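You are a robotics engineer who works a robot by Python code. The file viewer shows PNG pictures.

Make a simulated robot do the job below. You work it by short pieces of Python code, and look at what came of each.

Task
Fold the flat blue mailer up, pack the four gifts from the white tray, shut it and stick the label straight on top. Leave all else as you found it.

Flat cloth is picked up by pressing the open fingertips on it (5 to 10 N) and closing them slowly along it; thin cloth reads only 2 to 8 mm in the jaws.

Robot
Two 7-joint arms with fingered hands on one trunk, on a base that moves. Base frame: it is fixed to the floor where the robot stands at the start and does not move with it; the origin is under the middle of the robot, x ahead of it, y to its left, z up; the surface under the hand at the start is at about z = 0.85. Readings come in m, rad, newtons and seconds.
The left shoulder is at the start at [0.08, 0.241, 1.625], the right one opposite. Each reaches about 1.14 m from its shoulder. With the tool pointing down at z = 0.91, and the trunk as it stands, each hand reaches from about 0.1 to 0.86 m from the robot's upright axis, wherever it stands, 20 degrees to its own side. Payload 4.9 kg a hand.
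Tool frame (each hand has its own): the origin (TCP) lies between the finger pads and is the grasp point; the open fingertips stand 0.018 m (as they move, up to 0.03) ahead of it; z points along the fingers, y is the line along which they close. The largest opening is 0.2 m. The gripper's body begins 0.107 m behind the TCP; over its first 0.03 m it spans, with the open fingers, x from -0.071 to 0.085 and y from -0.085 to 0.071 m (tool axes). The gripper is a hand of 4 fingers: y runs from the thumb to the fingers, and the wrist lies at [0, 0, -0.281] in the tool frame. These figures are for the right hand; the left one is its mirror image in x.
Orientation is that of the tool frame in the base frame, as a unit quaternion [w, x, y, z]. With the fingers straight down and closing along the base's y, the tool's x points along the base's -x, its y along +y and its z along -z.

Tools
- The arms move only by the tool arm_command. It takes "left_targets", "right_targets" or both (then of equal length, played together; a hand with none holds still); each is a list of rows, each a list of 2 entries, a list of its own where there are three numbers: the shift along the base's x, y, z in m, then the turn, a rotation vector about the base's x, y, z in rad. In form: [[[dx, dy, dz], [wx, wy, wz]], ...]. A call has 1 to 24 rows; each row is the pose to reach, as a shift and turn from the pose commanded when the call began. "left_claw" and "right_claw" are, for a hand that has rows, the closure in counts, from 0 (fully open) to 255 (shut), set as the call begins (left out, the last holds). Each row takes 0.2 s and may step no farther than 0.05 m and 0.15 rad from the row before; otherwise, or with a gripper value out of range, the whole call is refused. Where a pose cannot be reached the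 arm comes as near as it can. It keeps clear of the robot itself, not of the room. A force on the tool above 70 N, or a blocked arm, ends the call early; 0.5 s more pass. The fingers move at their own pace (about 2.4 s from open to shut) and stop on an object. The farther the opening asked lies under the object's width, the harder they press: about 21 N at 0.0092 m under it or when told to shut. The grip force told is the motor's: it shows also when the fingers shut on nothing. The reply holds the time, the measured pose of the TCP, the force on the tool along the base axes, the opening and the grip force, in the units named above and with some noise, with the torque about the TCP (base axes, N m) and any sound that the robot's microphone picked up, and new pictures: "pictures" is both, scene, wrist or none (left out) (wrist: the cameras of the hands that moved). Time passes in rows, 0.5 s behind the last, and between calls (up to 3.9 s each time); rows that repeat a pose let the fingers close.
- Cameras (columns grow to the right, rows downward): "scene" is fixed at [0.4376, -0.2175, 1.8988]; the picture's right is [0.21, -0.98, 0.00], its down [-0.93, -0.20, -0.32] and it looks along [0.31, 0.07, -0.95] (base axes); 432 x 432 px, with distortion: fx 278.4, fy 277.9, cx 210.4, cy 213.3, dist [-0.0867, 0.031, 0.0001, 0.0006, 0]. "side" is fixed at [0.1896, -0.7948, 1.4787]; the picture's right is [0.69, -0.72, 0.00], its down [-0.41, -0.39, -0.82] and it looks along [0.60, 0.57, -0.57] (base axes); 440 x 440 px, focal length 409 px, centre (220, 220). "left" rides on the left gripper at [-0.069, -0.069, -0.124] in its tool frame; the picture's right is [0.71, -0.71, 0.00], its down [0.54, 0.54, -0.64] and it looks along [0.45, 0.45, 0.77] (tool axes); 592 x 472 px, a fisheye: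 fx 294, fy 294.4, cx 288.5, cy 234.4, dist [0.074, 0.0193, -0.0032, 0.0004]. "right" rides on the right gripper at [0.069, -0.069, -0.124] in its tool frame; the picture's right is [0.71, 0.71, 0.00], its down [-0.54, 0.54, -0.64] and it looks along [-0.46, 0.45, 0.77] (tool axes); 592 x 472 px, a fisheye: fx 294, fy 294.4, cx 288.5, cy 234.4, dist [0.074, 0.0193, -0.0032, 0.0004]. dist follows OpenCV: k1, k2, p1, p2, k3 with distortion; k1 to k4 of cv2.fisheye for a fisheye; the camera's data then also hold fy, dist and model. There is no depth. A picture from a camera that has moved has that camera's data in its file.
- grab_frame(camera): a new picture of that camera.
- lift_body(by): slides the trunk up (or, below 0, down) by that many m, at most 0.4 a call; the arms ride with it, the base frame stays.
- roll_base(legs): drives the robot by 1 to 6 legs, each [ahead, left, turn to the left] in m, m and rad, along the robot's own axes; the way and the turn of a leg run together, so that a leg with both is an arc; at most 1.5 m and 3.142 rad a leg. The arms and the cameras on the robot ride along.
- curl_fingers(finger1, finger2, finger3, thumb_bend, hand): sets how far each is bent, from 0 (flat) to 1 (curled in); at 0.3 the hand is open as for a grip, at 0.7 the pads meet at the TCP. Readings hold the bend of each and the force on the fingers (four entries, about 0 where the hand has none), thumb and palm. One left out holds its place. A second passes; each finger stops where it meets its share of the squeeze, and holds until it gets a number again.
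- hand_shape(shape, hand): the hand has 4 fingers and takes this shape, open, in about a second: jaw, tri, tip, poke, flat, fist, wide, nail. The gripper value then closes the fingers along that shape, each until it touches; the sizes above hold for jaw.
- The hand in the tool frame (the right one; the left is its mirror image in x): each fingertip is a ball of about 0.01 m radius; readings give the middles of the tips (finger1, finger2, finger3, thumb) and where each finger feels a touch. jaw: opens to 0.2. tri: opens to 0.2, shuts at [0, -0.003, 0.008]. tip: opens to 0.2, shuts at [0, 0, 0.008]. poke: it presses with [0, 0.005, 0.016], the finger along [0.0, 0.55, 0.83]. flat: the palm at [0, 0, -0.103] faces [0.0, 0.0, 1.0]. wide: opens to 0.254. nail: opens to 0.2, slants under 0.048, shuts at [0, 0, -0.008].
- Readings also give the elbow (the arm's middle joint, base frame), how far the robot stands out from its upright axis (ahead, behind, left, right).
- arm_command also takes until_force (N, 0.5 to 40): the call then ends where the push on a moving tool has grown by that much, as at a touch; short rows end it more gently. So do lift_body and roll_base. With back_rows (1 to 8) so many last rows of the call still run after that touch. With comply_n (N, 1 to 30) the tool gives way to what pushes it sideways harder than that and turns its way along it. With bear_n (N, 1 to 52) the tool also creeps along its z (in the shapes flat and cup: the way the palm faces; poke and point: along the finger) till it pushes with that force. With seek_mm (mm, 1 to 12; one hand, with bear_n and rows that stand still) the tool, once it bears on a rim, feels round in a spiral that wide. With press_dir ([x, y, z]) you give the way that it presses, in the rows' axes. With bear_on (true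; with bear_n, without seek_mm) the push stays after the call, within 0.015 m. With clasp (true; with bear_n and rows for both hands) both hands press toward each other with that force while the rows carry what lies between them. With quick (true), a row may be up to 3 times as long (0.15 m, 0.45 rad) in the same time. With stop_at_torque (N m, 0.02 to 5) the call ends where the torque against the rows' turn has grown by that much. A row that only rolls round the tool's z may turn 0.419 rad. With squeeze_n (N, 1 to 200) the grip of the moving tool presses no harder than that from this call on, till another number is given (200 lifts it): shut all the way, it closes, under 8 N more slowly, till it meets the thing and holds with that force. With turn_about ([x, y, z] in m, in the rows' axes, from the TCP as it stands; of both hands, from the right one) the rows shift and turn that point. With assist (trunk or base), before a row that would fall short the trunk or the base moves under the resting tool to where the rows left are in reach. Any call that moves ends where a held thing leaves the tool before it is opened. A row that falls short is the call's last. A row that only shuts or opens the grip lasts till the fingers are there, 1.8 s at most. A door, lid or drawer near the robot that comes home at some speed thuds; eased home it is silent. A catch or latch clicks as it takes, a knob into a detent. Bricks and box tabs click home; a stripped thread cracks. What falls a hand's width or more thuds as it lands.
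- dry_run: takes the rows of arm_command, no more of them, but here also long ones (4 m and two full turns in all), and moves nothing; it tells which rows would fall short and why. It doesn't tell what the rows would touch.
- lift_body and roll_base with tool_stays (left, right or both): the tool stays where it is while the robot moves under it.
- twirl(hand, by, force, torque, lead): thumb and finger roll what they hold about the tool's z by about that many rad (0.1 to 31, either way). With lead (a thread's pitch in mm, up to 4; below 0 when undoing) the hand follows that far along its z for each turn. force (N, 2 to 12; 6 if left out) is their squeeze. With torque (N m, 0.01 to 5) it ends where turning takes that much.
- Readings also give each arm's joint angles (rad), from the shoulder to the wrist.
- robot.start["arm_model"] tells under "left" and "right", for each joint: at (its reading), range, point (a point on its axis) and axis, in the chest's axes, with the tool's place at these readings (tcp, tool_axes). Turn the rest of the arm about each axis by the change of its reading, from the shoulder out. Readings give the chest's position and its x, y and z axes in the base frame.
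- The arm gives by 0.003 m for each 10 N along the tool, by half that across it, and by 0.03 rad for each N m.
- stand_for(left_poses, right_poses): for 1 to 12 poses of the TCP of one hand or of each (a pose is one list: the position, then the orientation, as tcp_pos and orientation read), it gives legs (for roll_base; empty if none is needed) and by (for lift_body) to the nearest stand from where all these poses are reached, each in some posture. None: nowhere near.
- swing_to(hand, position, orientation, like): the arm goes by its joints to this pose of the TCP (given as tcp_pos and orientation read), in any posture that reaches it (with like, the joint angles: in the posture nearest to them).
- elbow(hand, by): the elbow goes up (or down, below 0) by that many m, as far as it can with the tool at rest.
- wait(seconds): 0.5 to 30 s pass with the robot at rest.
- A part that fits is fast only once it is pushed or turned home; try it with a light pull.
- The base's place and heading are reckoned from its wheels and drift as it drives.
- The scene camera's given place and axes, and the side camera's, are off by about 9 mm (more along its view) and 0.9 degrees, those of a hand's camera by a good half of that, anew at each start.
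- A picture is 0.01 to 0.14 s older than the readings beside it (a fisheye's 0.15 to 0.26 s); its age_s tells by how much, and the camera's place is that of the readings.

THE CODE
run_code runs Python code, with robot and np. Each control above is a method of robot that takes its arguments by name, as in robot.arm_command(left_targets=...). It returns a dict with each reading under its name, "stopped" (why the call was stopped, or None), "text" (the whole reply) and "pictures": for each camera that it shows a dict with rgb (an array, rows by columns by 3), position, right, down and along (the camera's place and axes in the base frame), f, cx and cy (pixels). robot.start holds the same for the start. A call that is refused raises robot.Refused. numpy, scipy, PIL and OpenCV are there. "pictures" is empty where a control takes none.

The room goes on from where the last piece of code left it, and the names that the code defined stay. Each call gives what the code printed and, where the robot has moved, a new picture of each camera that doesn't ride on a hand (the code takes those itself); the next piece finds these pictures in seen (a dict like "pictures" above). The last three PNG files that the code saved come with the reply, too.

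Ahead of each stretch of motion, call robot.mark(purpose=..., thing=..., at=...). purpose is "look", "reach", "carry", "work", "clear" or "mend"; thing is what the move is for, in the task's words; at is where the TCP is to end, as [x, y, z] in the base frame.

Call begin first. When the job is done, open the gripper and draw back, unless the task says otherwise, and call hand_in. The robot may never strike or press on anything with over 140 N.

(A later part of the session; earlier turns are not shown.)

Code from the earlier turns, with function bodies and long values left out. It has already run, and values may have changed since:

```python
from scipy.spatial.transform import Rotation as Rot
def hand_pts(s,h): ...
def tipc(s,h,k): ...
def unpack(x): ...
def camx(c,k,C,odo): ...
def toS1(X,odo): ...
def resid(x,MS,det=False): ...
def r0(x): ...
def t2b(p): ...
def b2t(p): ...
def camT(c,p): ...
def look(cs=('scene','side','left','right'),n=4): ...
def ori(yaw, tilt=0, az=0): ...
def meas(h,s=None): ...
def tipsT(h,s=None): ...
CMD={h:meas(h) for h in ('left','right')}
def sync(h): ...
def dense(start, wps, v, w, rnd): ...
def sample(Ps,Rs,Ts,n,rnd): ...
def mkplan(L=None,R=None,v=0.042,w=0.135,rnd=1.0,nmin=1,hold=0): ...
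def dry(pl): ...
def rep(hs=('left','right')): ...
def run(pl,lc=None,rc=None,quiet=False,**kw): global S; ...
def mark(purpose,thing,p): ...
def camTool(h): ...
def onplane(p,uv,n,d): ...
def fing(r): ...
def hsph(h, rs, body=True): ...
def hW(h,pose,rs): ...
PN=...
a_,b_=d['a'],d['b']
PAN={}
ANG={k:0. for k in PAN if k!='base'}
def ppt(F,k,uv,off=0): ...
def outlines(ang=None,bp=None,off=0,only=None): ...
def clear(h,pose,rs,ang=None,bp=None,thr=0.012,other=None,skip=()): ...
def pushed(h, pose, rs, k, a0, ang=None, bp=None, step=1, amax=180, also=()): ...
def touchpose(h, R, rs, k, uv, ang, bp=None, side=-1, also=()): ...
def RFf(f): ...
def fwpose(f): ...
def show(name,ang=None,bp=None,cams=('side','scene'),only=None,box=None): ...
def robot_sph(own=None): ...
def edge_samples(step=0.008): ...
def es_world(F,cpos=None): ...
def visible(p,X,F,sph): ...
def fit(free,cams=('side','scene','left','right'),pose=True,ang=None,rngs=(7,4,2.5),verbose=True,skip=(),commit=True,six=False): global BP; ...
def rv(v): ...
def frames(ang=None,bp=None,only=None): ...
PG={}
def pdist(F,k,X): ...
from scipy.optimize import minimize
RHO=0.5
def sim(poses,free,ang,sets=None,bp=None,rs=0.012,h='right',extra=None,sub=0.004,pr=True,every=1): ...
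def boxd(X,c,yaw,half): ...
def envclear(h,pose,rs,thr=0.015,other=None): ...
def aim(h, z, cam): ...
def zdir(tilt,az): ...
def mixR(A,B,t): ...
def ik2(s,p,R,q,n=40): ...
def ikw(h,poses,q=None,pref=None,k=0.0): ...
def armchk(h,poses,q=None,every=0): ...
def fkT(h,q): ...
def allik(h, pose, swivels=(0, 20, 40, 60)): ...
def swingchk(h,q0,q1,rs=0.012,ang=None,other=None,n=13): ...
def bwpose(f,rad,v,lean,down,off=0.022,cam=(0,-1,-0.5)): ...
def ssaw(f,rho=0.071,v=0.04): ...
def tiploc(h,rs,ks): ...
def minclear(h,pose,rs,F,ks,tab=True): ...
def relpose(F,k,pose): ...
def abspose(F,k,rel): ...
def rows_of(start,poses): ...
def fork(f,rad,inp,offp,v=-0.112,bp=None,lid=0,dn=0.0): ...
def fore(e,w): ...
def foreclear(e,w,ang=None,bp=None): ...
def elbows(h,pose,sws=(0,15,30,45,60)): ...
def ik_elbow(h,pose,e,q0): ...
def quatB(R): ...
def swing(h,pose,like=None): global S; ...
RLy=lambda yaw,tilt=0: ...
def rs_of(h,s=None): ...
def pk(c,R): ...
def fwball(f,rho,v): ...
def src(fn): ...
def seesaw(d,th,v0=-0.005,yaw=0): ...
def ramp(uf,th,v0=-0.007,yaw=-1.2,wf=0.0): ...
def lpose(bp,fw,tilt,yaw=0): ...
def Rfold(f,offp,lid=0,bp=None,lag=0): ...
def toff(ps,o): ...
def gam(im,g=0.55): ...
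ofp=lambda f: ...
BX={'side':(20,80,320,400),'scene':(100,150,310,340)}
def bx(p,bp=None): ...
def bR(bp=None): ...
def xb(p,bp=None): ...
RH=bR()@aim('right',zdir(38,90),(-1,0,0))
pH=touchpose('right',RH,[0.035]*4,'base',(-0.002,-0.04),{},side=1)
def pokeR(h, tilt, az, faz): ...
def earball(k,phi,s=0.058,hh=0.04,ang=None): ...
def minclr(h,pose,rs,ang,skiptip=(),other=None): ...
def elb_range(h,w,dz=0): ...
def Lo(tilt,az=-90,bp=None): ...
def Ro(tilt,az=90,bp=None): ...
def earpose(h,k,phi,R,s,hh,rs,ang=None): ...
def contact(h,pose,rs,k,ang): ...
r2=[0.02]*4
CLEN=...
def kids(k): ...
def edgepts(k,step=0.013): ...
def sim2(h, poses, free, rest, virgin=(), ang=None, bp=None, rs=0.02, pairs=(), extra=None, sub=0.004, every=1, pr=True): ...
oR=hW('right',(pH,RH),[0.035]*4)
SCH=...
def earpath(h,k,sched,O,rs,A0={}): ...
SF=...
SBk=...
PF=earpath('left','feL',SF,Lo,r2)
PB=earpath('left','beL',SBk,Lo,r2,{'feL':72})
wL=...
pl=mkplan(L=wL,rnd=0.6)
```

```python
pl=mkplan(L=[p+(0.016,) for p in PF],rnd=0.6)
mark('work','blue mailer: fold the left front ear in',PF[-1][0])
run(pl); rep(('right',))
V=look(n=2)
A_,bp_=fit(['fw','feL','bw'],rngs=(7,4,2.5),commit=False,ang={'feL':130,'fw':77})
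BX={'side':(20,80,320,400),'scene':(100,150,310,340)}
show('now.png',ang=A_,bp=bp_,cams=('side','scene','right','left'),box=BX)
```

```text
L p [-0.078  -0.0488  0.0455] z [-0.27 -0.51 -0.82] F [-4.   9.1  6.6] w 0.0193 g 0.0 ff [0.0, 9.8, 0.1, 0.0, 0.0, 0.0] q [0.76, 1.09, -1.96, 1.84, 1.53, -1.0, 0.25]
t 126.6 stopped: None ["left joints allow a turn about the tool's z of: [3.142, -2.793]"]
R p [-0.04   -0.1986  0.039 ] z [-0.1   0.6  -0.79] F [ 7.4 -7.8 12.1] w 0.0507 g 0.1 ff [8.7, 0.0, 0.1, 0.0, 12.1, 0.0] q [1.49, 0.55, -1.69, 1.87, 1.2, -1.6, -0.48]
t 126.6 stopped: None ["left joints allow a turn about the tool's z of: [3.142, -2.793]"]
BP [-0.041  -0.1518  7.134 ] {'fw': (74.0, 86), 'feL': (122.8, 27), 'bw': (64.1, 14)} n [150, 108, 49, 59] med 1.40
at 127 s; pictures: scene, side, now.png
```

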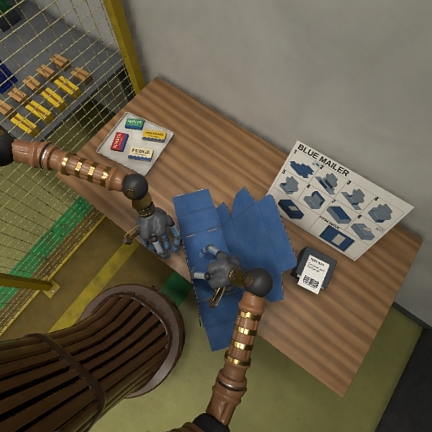

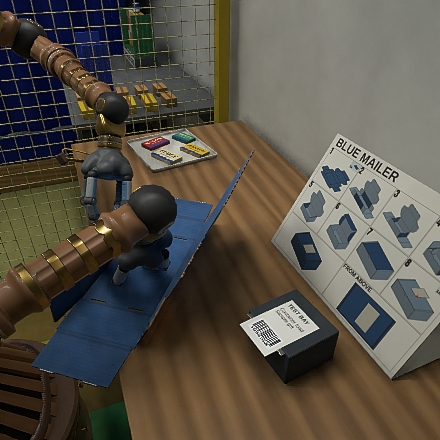

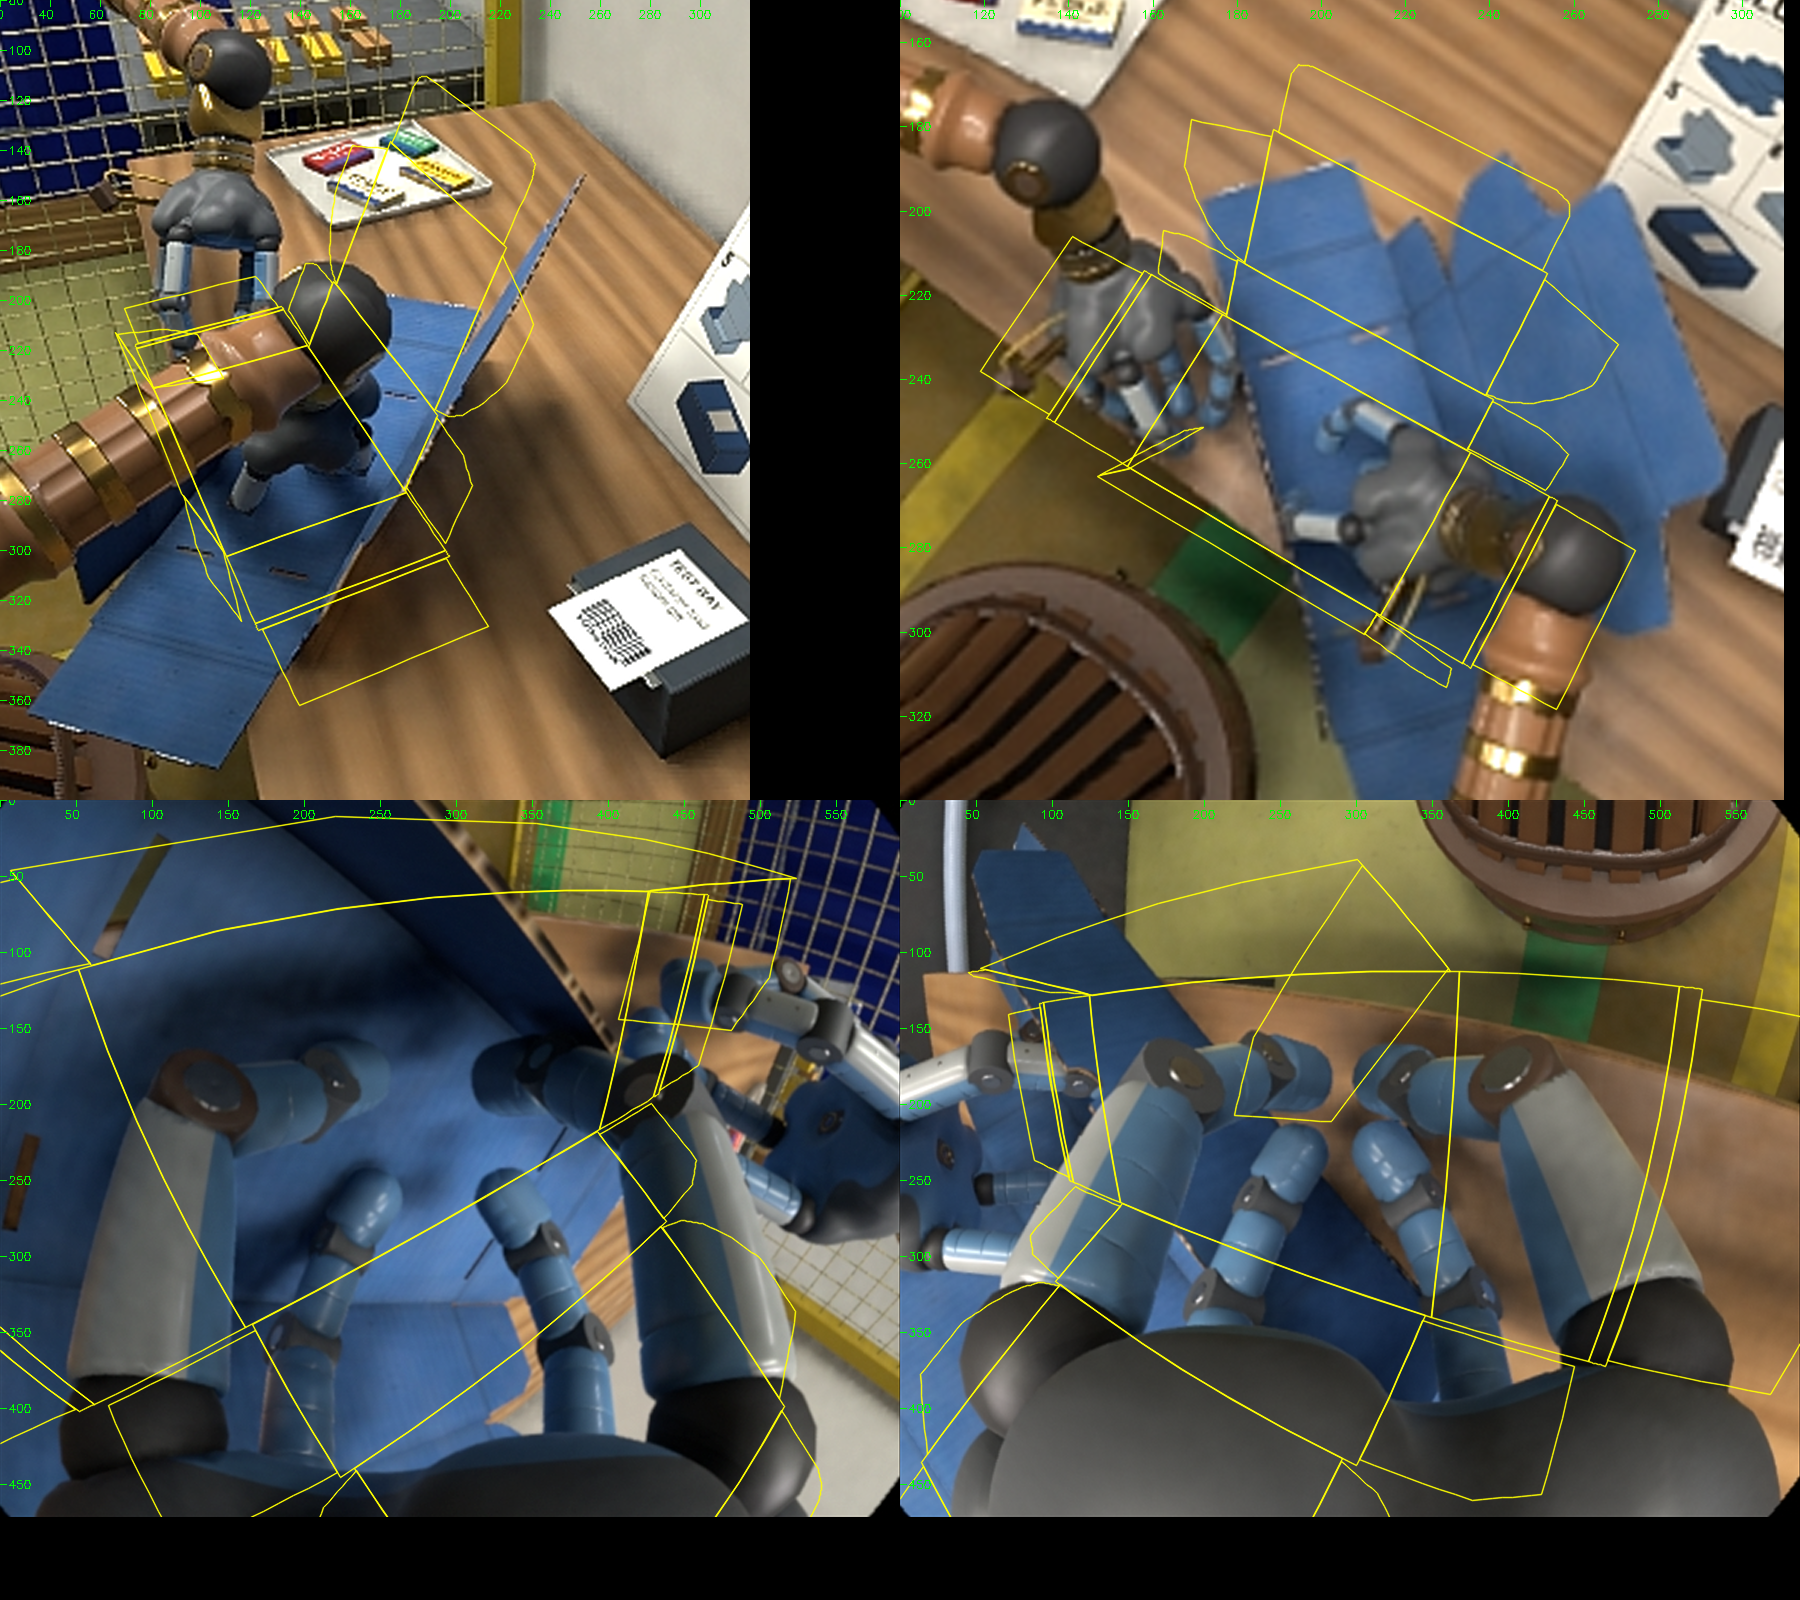

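```python
best=None
BP=np.array([0.0,-0.165,-40.]); ANG.update(fw=92,feL=-5,bw=64)
fit(['fw','bw'],cams=('side','scene'),rngs=(16,12,8,5,3))
fit(['fw','bw','feL','lid'],cams=('side','scene','left'),rngs=(5,3,2.5))
BX={'side':(10,110,310,410),'scene':(110,160,320,370)}
show('now.png',cams=('side','scene','right','left'),box=BX)
print(xb(tipsT('right')[0]),xb(tipsT('right')[3]),xb(tipsT('right')[2]),xb(meas('left')[0]))
print(clear('left',meas('left'),rs_of('left')),clear('right',meas('right'),rs_of('right')))
print([ppt(frames(),'base',(uu,v)).round(3) for uu in (-b_,b_) for v in (-0.298,-0.131,0.131,0.298)])
```

```text
BP [  0.045   -0.1504 -39.0963] {'fw': (80.3, 40), 'bw': (65.4, 34)} n [426, 254] med 1.18
BP [  0.0405  -0.1476 -39.0353] {'fw': (84.3, 47), 'bw': (62.6, 30), 'feL': (-10.9, 25), 'lid': (3.3, 44)} n [405, 281, 33] med 1.28
[-0.06481325 -0.09663089  0.04550885] [-0.03803134 -0.11967054  0.01572288] [-0.00306999 -0.0825306   0.01603748] [-0.15433261  0.00207824  0.04550009]
{'fw': (0, 'f2 mid')} {'base': (2, 'f3 tip'), 'fw': (8, 'f1 tip'), 'soR': (5, 'th tip'), 'table': (5, 'f3 tip')}
[array([-0.211, -0.328,  0.002]), array([-0.106, -0.198,  0.002]), array([0.059, 0.006, 0.002]), array([0.165, 0.135, 0.002]), array([-0.084, -0.431,  0.002]), array([ 0.022, -0.301,  0.002]), array([ 0.187, -0.097,  0.002]), array([0.292, 0.032, 0.002])]
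at 127 s; pictures: now.png
```

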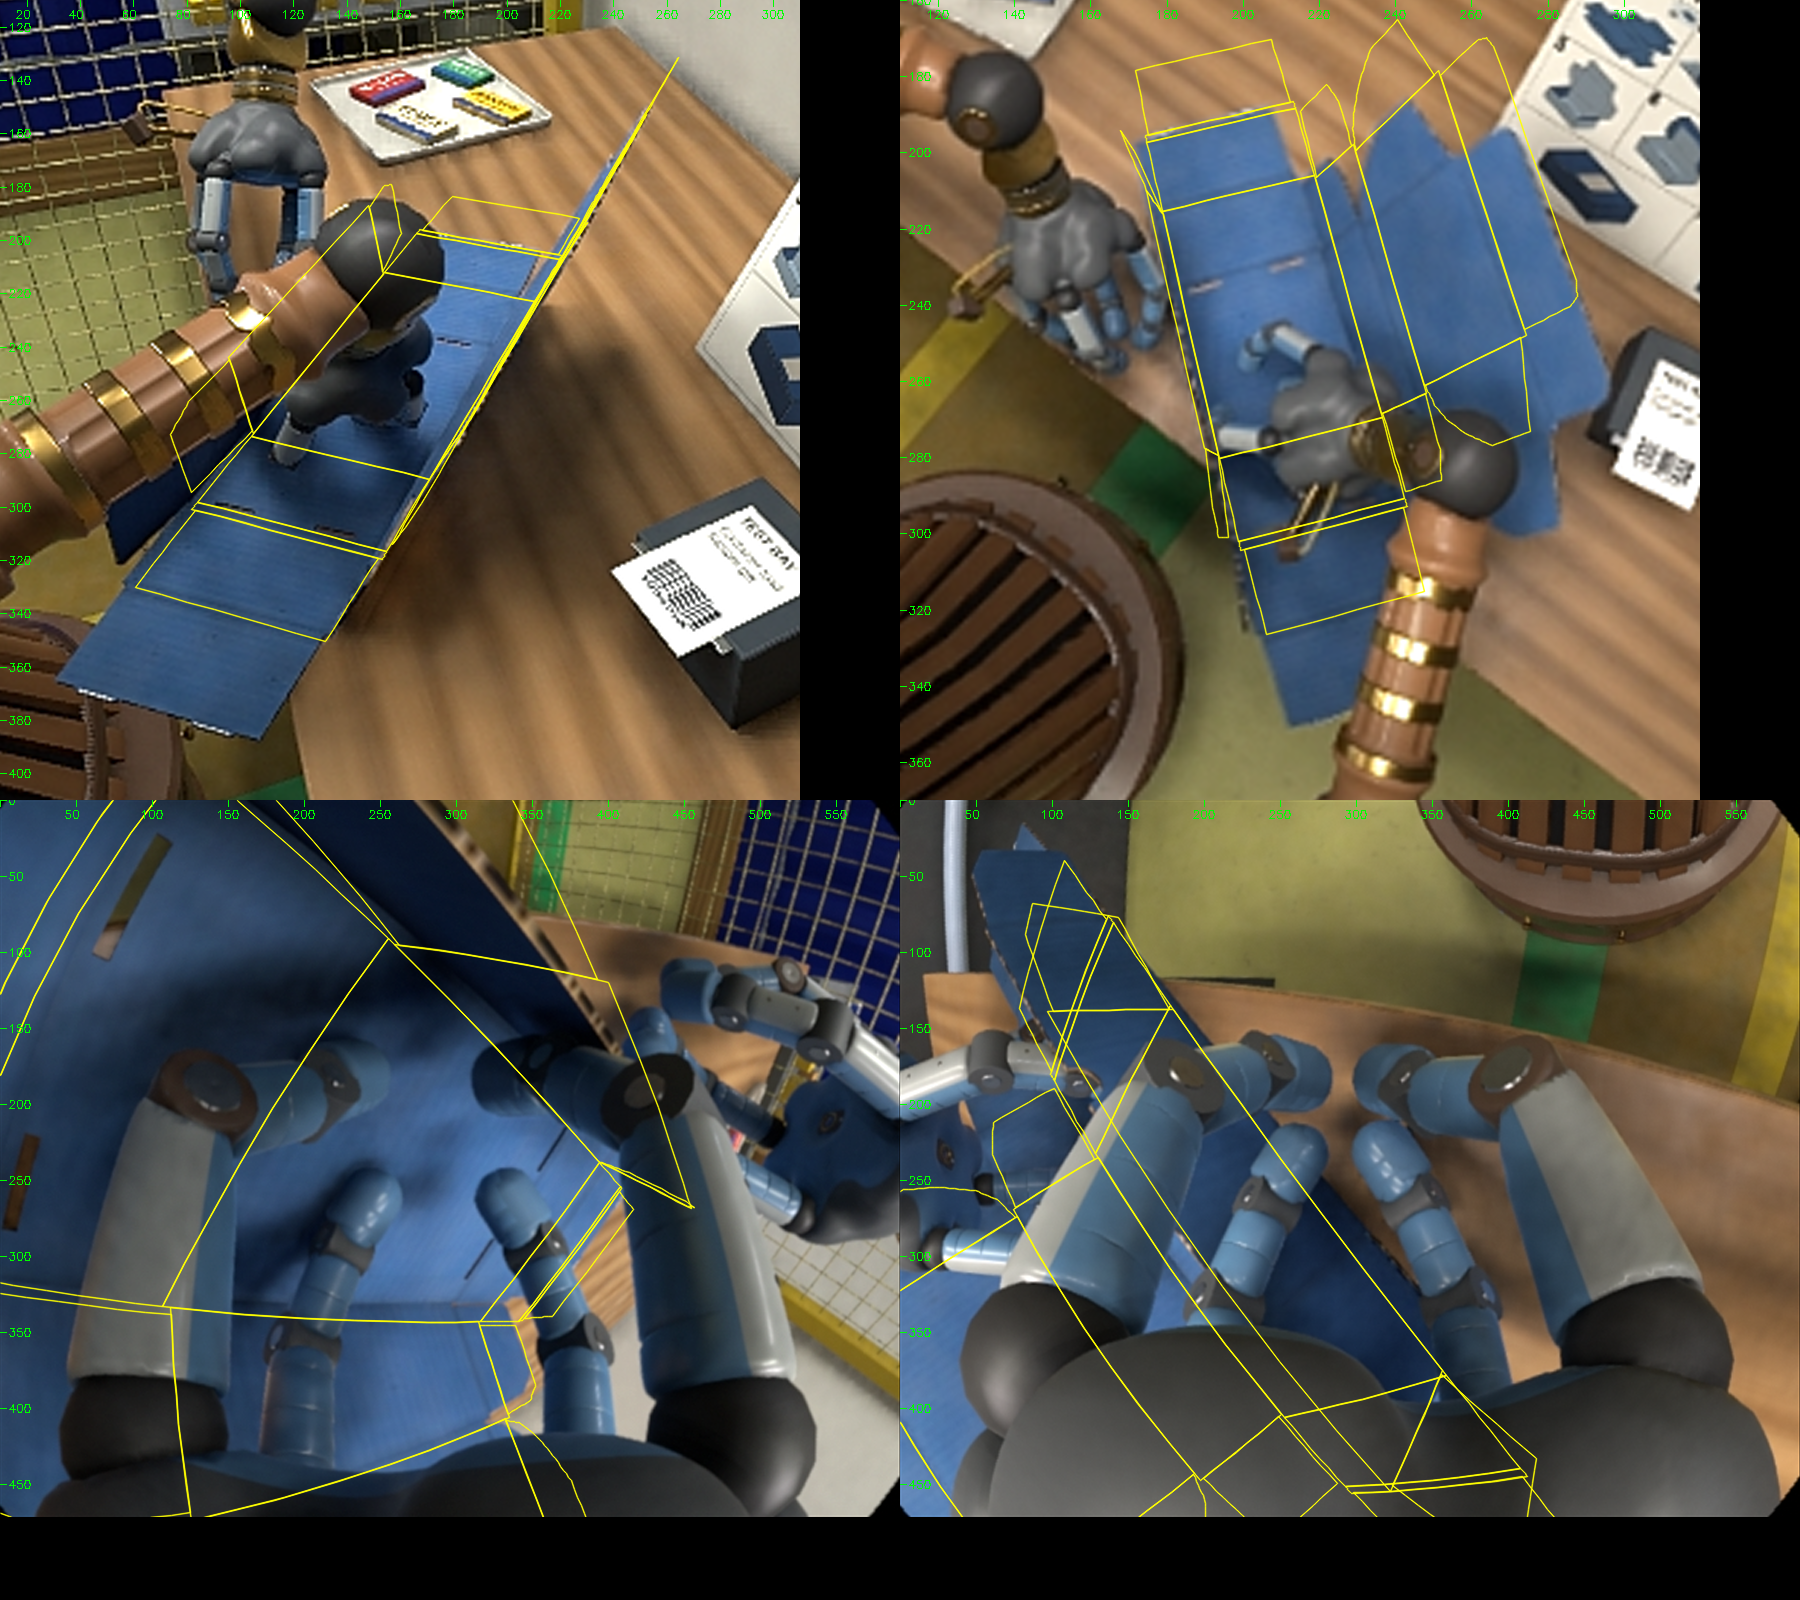

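```python
BP=np.r_[bx((0,-0.083,0))[:2],-39.]; ANG.update(fw=84,feL=-7,bw=64,lid=0)
fit(['fw','bw'],cams=('side','scene'),rngs=(8,5,3))
fit(['fw','bw','feL','lid','feR'],rngs=(5,3,2.5))
show('now.png',cams=('side','scene','right','left'),box=BX)
print([xb(t).round(3) for t in tipsT('right')],xb(meas('left')[0]))
print(clear('left',meas('left'),rs_of('left')),clear('right',meas('right'),rs_of('right')))
print([ppt(frames(),'base',(uu,v)).round(3) for uu in (-b_,b_) for v in (-0.298,-0.131,0.131,0.298)])
```

```text
BP [-1.97000e-02 -2.05500e-01 -3.73051e+01] {'fw': (91.8, 62), 'bw': (62.7, 35)} n [432, 364] med 0.91
BP [-1.98000e-02 -2.05900e-01 -3.71207e+01] {'fw': (94.9, 118), 'bw': (61.8, 49), 'feL': (-24.7, 3), 'lid': (1.4, 24), 'feR': (-8.7, 67)} n [427, 352, 85, 65] med 0.85
[array([-0.055, -0.012,  0.046]), array([-0.02 ,  0.028,  0.047]), array([0.007, 0.   , 0.016]), array([-0.029, -0.035,  0.016])] [-0.14124033  0.09009105  0.04550009]
{'fw': (0, 'f2 prox'), 'feL': (7, 'f2 prox')} {'base': (2, 'f3 tip'), 'fw': (4, 'f1 mid'), 'table': (5, 'f3 tip')}
[array([-0.265, -0.394,  0.002]), array([-0.164, -0.261,  0.002]), array([-0.006, -0.052,  0.002]), array([0.095, 0.081, 0.002]), array([-0.134, -0.493,  0.002]), array([-0.034, -0.36 ,  0.002]), array([ 0.125, -0.151,  0.002]), array([ 0.225, -0.018,  0.002])]
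at 127 s; pictures: now.png
```

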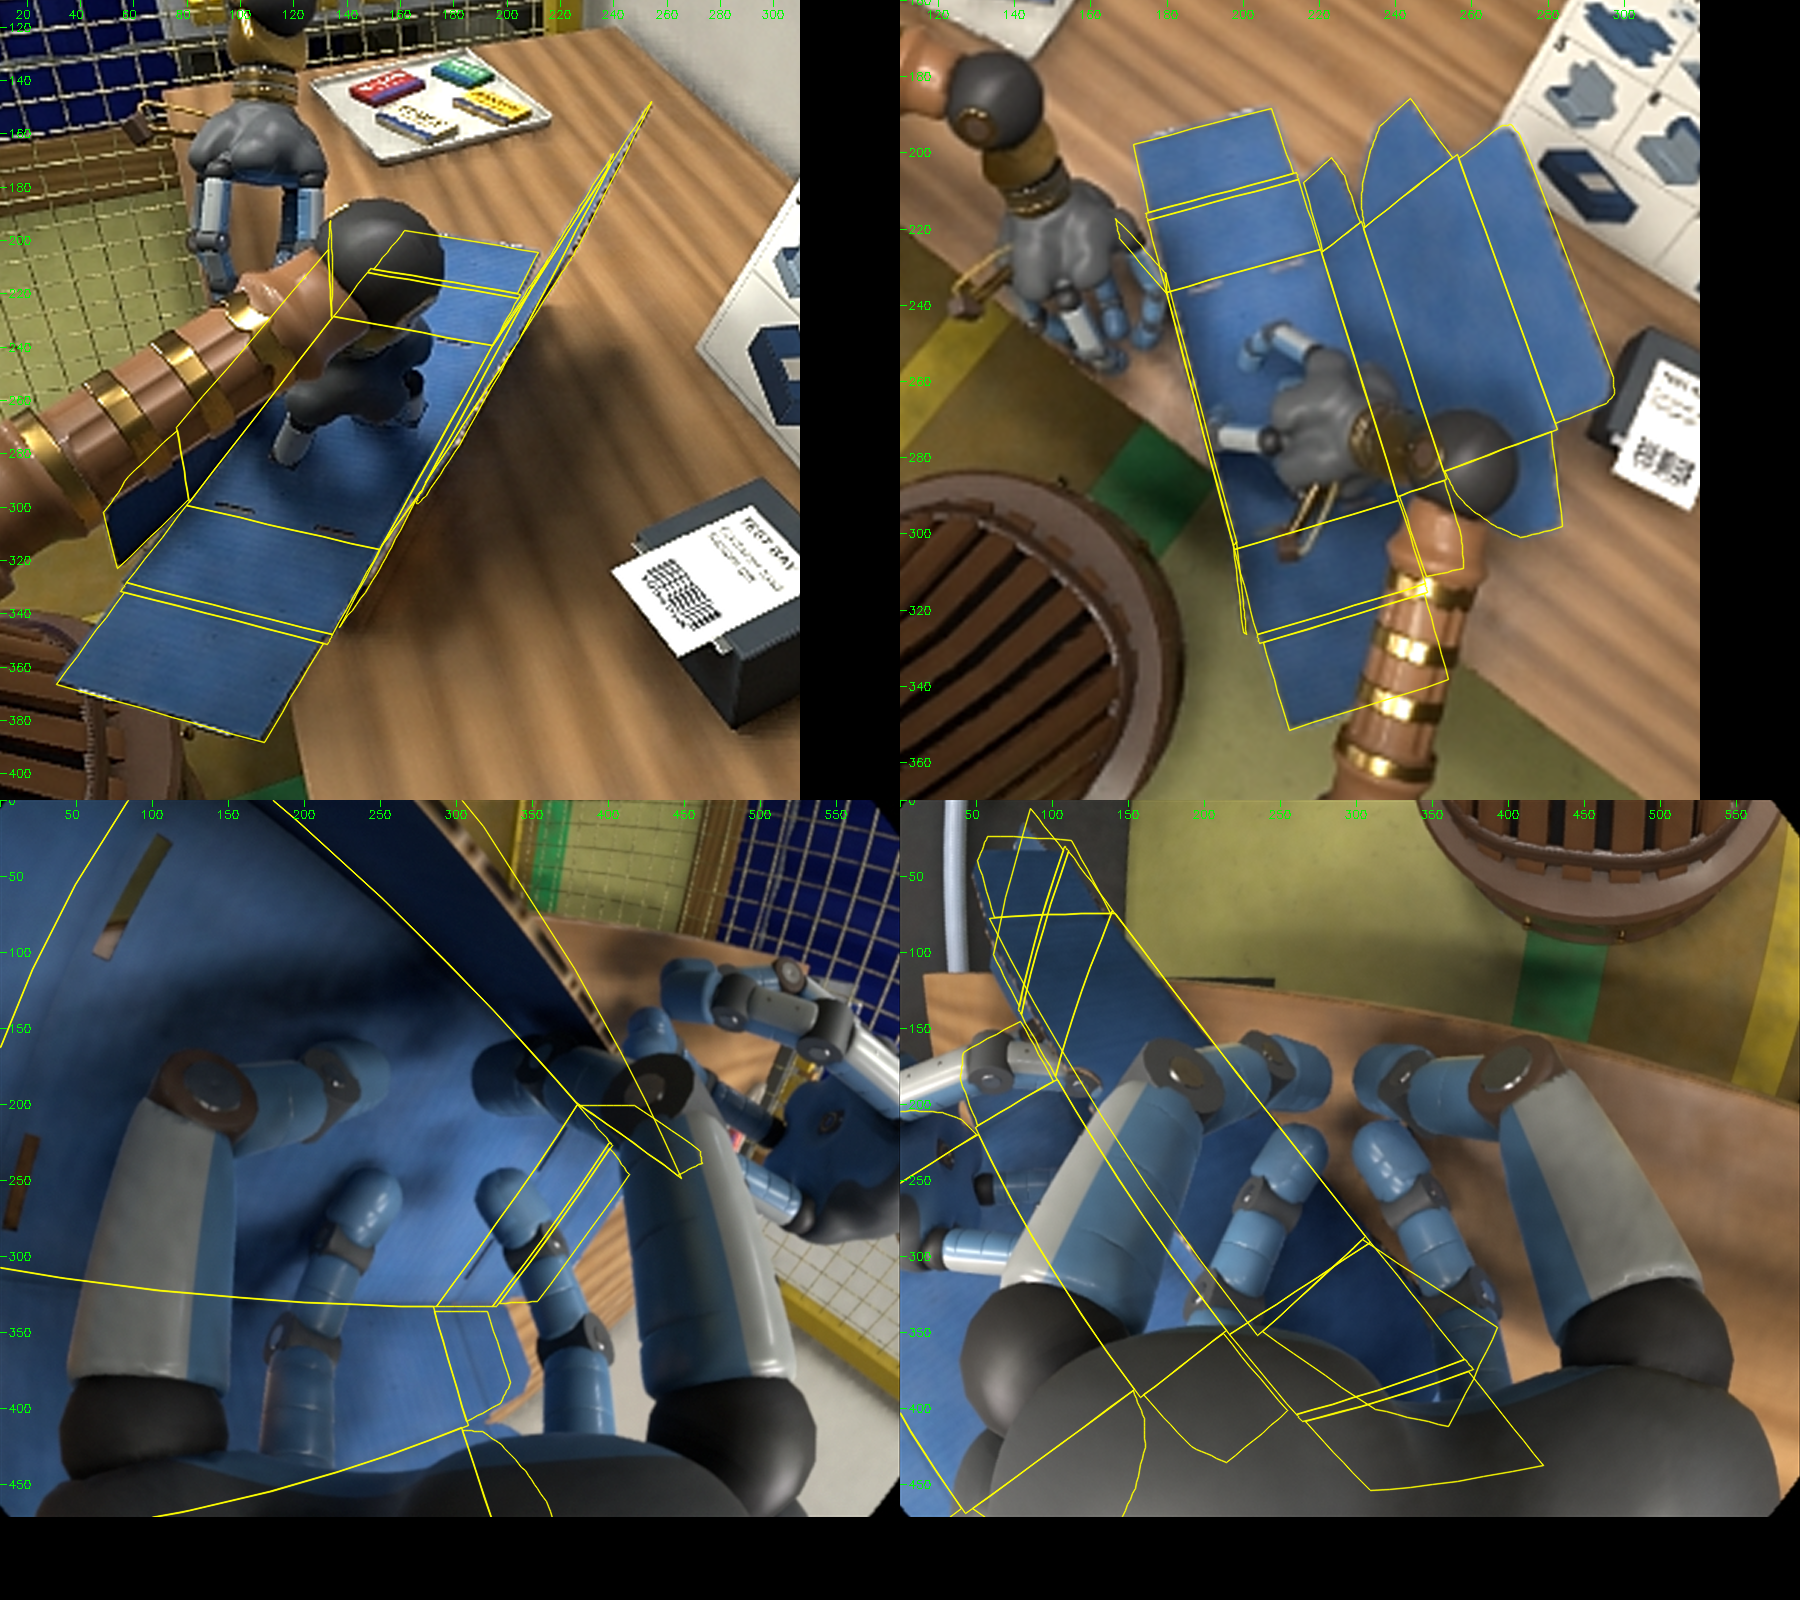

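```python
ANG.update(fw=83,feL=-7,feR=-7,lid=0,bw=63); sync('left'); sync('right')
BPn=BP.copy()
RV=bR()@aim('right',(0,0,-1),(-1,0,0)); pV=bx((0.001,-0.06,0.0245))
# pose of the box after the turn back
BPt=np.array([-0.052,-0.185,7.0]); pVt=bx((0.001,-0.06,0.0245),BPt); RVt=bR(BPt)@aim('right',(0,0,-1),(-1,0,0)); print(pV,pVt)
print([ppt(frames(bp=BPt),'base',(uu,v)).round(3) for uu in (-b_,b_) for v in (-0.298,-0.131,0.131,0.298)])
BP=BPt.copy(); PF=earpath('left','feL',SF,Lo,r2); Lpre=toff(PF[0],bR()@[-0.02,0.004,0.004]); BP=BPn.copy()
p0,R0=CMD['right']
wR=[(p0+bR()@[0.008,-0.003,0.014],mixR(R0,RV,0.1),0.012),(pV+[0,0,0.025],RV)]
wL=[(CMD['left'][0]+bR()@[-0.03,0.005,0.004],None,0.02),Lpre]
pl=mkplan(L=wL,R=wR,rnd=0.7)
for i,(a,b) in enumerate(zip(pl['left'],pl['right'])):
    r=min(0.07,0.035+0.0084*(i+2.2)); print(xb(b[0]).round(3),round(r,3),clear('right',b,[r]*4,thr=0.01),'|',a[0].round(3),clear('left',a,r2,thr=0.01,other=hW('right',b,[r]*4)))
armchk('left',pl['left']); dry(pl)
armchk('right',pl['right']+[(pV,RV)]+[(pV+(pVt-pV)*t,mixR(RV,RVt,t)) for t in np.linspace(0,1,7)],every=3)
print(clear('right',(pV,RV),[0.092]*4))
```

```text
[-0.05520813 -0.25435169  0.0245    ] [-0.04369529 -0.2444309   0.0245    ]
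[array([-0.097, -0.491,  0.002]), array([-0.117, -0.325,  0.002]), array([-0.149, -0.065,  0.002]), array([-0.17 ,  0.101,  0.002]), array([ 0.066, -0.471,  0.002]), array([ 0.045, -0.305,  0.002]), array([ 0.013, -0.045,  0.002]), array([-0.007,  0.121,  0.002])]
[-0.015 -0.008  0.048] 0.053 {'base': (3, 'f3 tip'), 'fw': (9, 'f1 tip'), 'table': (6, 'f3 tip')} | [-0.087 -0.039  0.047] {'fw': (0, 'f2 mid'), 'feL': (6, 'f2 prox')}
[-0.012 -0.013  0.052] 0.062 {'base': (5, 'f3 tip'), 'fw': (6, 'f1 tip'), 'table': (8, 'f3 tip')} | [-0.097 -0.031  0.049] {}
[-0.01  -0.019  0.052] 0.07 {'base': (4, 'f3 tip'), 'fw': (1, 'f1 tip'), 'table': (7, 'f3 tip')} | [-0.112 -0.028  0.049] {}
[-0.008 -0.026  0.052] 0.07 {'base': (7, 'f3 tip'), 'fw': (3, 'f1 tip'), 'table': (10, 'f3 tip')} | [-0.132 -0.029  0.049] {}
[-0.006 -0.033  0.051] 0.07 {'base': (10, 'f3 tip'), 'fw': (6, 'f1 tip')} | [-0.151 -0.03   0.048] {}
[-0.004 -0.04   0.051] 0.07 {'fw': (10, 'f1 tip')} | [-0.171 -0.031  0.048] {}
[-0.003 -0.046  0.05 ] 0.07 {} | [-0.19  -0.033  0.047] {}
[-0.001 -0.053  0.05 ] 0.07 {} | [-0.21  -0.034  0.047] {}
[ 0.001 -0.06   0.049] 0.07 {} | [-0.23  -0.035  0.047] {}
left forearm-trunk 0.265 ik err 0.0002 last q [ 0.85  0.93 -2.35  2.41  0.3  -1.41  1.16] elbow [-0.24  0.45  0.31] max|v| 0.49 min elbow w 0.31
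9 rows: every row is in reach
left fingertips at the last pose, as now bent (base frame): [[0.46, 0.058, 0.887], [0.49, 0.047, 0.892], [0.495, 0.077, 0.884], [0.469, 0.083, 0.879]]
right fingertips at the last pose, as now bent (base frame): [[0.55, -0.162, 0.883], [0.58, -0.206, 0.884], [0.537, -0.231, 0.884], [0.511, -0.187, 0.882]]
right forearm-trunk 0.464 ik err 0.0001 last q [ 1.25  0.74 -1.84  2.03  0.72 -1.74 -0.07] elbow [-0.34 -0.53  0.27] max|v| 0.53 min elbow w 0.21
   [ 1.46  0.56 -1.67  1.89  1.16 -1.61 -0.39] [-0.4  -0.5   0.22] [-0.01 -0.36  0.28] 0.0
   [ 1.49  0.56 -1.73  2.02  0.94 -1.67 -0.04] [-0.41 -0.5   0.22] [-0.04 -0.33  0.31] 0.0001
   [ 1.44  0.55 -1.76  2.1   0.7  -1.81  0.31] [-0.4  -0.49  0.22] [-0.06 -0.29  0.33] 0.0
   [ 1.4   0.53 -1.8   2.06  0.54 -1.88  0.5 ] [-0.39 -0.48  0.21] [-0.06 -0.25  0.31] 0.0
   [ 1.35  0.6  -1.81  2.05  0.6  -1.84  0.31] [-0.38 -0.5   0.23] [-0.05 -0.25  0.31] 0.0
   [ 1.27  0.7  -1.83  2.03  0.69 -1.77  0.03] [-0.35 -0.53  0.26] [-0.05 -0.25  0.31] 0.0
{'base': (2, 'f1 tip'), 'fw': (6, 'f1 tip'), 'bw': (7, 'f3 tip'), 'feR': (6, 'th tip'), 'beR': (8, 'f3 tip'), 'soR': (3, 'f3 tip'), 'table': (5, 'f1 tip')}
at 127 s; pictures: scene, side
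```

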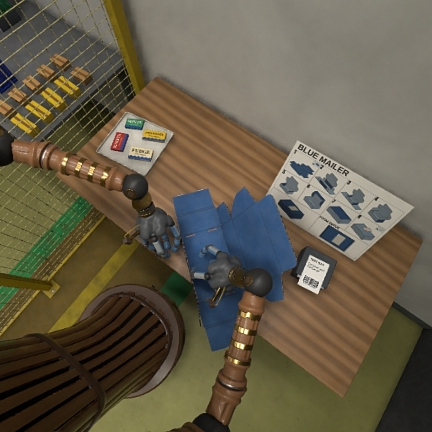

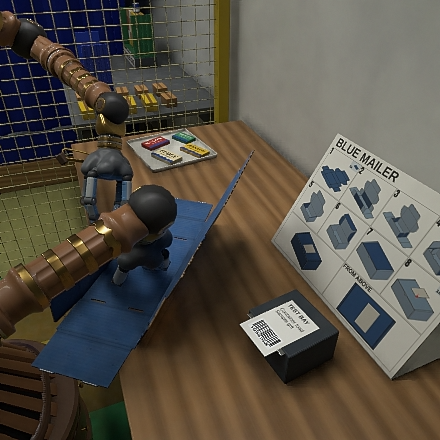

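```python
wR=[(p0+bR()@[0.014,-0.005,0.022],mixR(R0,RV,0.15),0.016),(pV+[0,0,0.025],RV)]
pl=mkplan(L=wL,R=wR,rnd=0.7)
mark('mend','blue mailer: hold the base with spread fingers',pV)
run(pl,rc=102)
sync('left'); sync('right')
V=look(n=2)
fit(['fw','bw','feL','lid','feR'],cams=('side','scene','left'),rngs=(7,5,3,2.5))
show('now.png',cams=('side','scene','right','left'),box=BX)
print([xb(t).round(3) for t in tipsT('right')])
```

```text
L p [-0.2292 -0.0339  0.0456] z [ 0.22 -0.27 -0.94] F [-0.6  0.1 -0.1] w 0.019 g 0.0 ff [0.1, 0.1, 0.0, 0.0, 0.0, 0.1] q [0.82, 0.96, -2.34, 2.41, 0.34, -1.41, 1.19]
R p [-0.0569 -0.2492  0.0427] z [ 0.02 -0.01 -1.  ] F [ 0.1 -0.5 -0.3] w 0.12 g 0.0 ff [0.1, 0.0, 0.0, 0.1, 0.1, 0.0] q [1.35, 0.66, -1.84, 2.12, 0.64, -1.84, 0.62]
t 129.0 stopped: None ["left joints allow a turn about the tool's z of: [5.061, -2.443]", "right joints allow a turn about the tool's z of: [2.618, -4.538]"]
BP [-2.19000e-02 -2.12100e-01 -4.04835e+01] {'fw': (81.9, 64), 'bw': (61.2, 51), 'feL': (-0.0, 50), 'lid': (2.3, 46), 'feR': (-132.7, 44)} n [523, 436, 81] med 0.60
[array([-0.055, -0.005,  0.033]), array([0.043, 0.002, 0.035]), array([ 0.051, -0.097,  0.035]), array([-0.048, -0.104,  0.033])]
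at 129 s; pictures: scene, side, now.png
```

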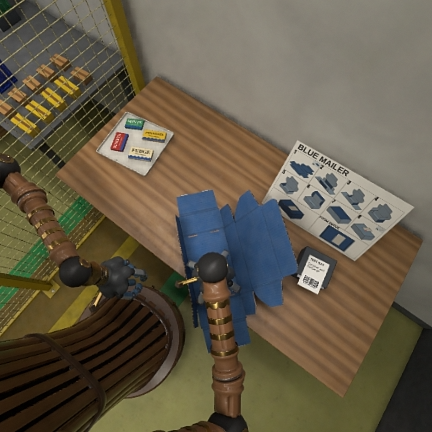

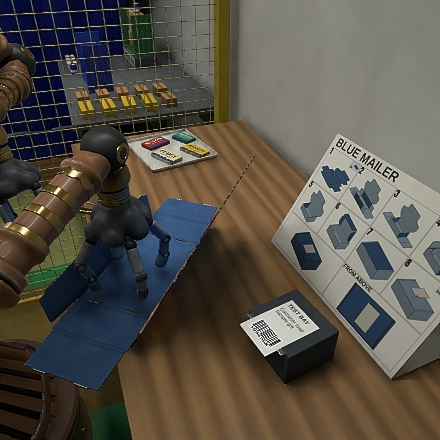

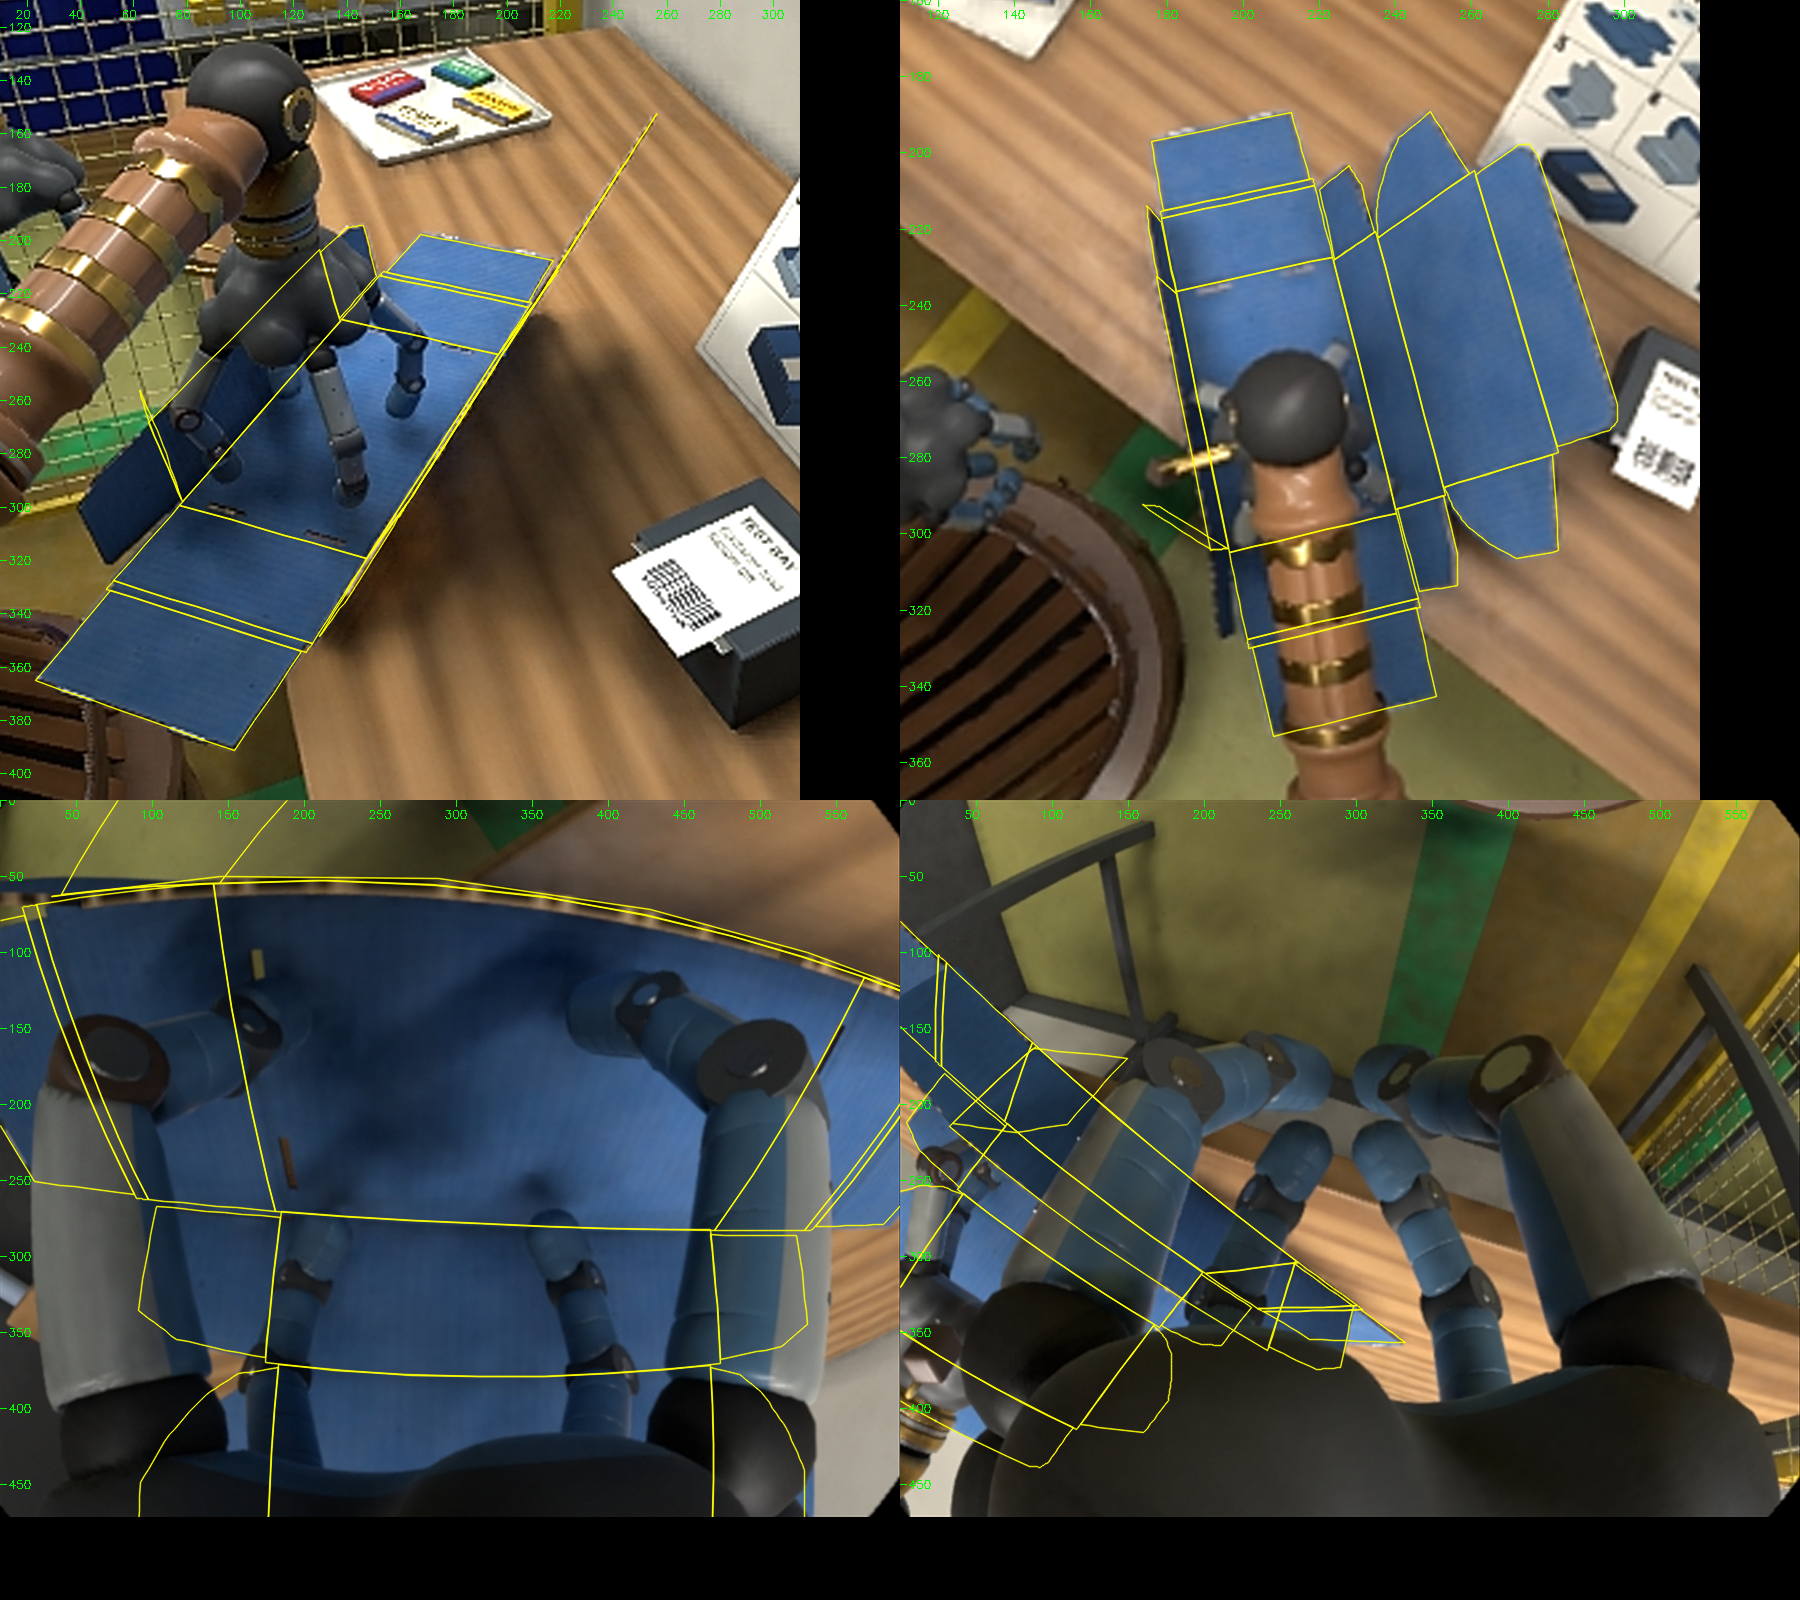

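```python
ANG.update(feR=-7,lid=0,bw=62)
RV=bR()@aim('right',(0,0,-1),(-1,0,0)); pV=bx((0.0015,-0.055,0.0265))
BPt=np.array([-0.050,-0.19,10.0]); pVt=bx((0.0015,-0.055,0.0255),BPt); RVt=bR(BPt)@aim('right',(0,0,-1),(-1,0,0)); print(pV,pVt)
pl=mkplan(R=[(pV,RV,0.005),(pVt,RVt)],w=0.11,rnd=0.5)
dry(pl)
mark('mend','blue mailer: turn it back straight',pVt)
run(pl,rc=36)
S=robot.arm_command(right_targets=[[[0,0,0],[0,0,0]]]*4,bear_n=32,bear_on=True,press_dir=[0,0,-1]); sync('right'); rep(('right',))
V=look(n=2); BP=BPt-[0,0,3]
fit(['fw','bw','feL'],cams=('side','scene','left'),rngs=(9,6,3,2.5))
BX={'side':(20,80,320,400),'scene':(100,150,310,350)}
show('now.png',cams=('side','scene','right','left'),box=BX)
print([xb(t).round(3) for t in tipsT('right')])
```

```text
[-0.05644432 -0.25491867  0.0265    ] [-0.03897214 -0.24390395  0.0255    ]
12 rows: every row is in reach
right fingertips at the last pose, as now bent (base frame): [[0.529, -0.139, 0.866], [0.624, -0.164, 0.866], [0.6, -0.26, 0.866], [0.504, -0.235, 0.866]]
R p [-0.038  -0.2453  0.0272] z [-0. -0. -1.] F [0.2 0.2 1.6] w 0.1719 g 0.1 ff [1.3, 0.0, 2.0, 0.1, 0.0, 0.0] q [1.18, 0.9, -1.9, 2.04, 0.83, -1.62, 0.01]
t 131.8 stopped: None ["right joints allow a turn about the tool's z of: [3.665, -3.665]"]
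R p [-0.0365 -0.2449  0.0227] z [ 0.  0. -1.] F [ 0.4 -1.6 28.3] w 0.172 g 0.0 ff [15.6, 0.0, 14.4, 0.0, 0.0, 0.1] q [1.18, 0.9, -1.91, 2.03, 0.83, -1.61, 0.0]
t 133.1 stopped: None ["right joints allow a turn about the tool's z of: [4.363, -3.665]"]
BP [-0.0425 -0.2037  3.6507] {'fw': (67.8, 103), 'bw': (63.5, 9), 'feL': (1.8, 44)} n [280, 326, 99] med 0.70
[array([-0.072,  0.019,  0.015]), array([0.062, 0.033, 0.014]), array([ 0.079, -0.102,  0.016]), array([-0.056, -0.116,  0.015])]
at 133 s; pictures: scene, side, now.png
```

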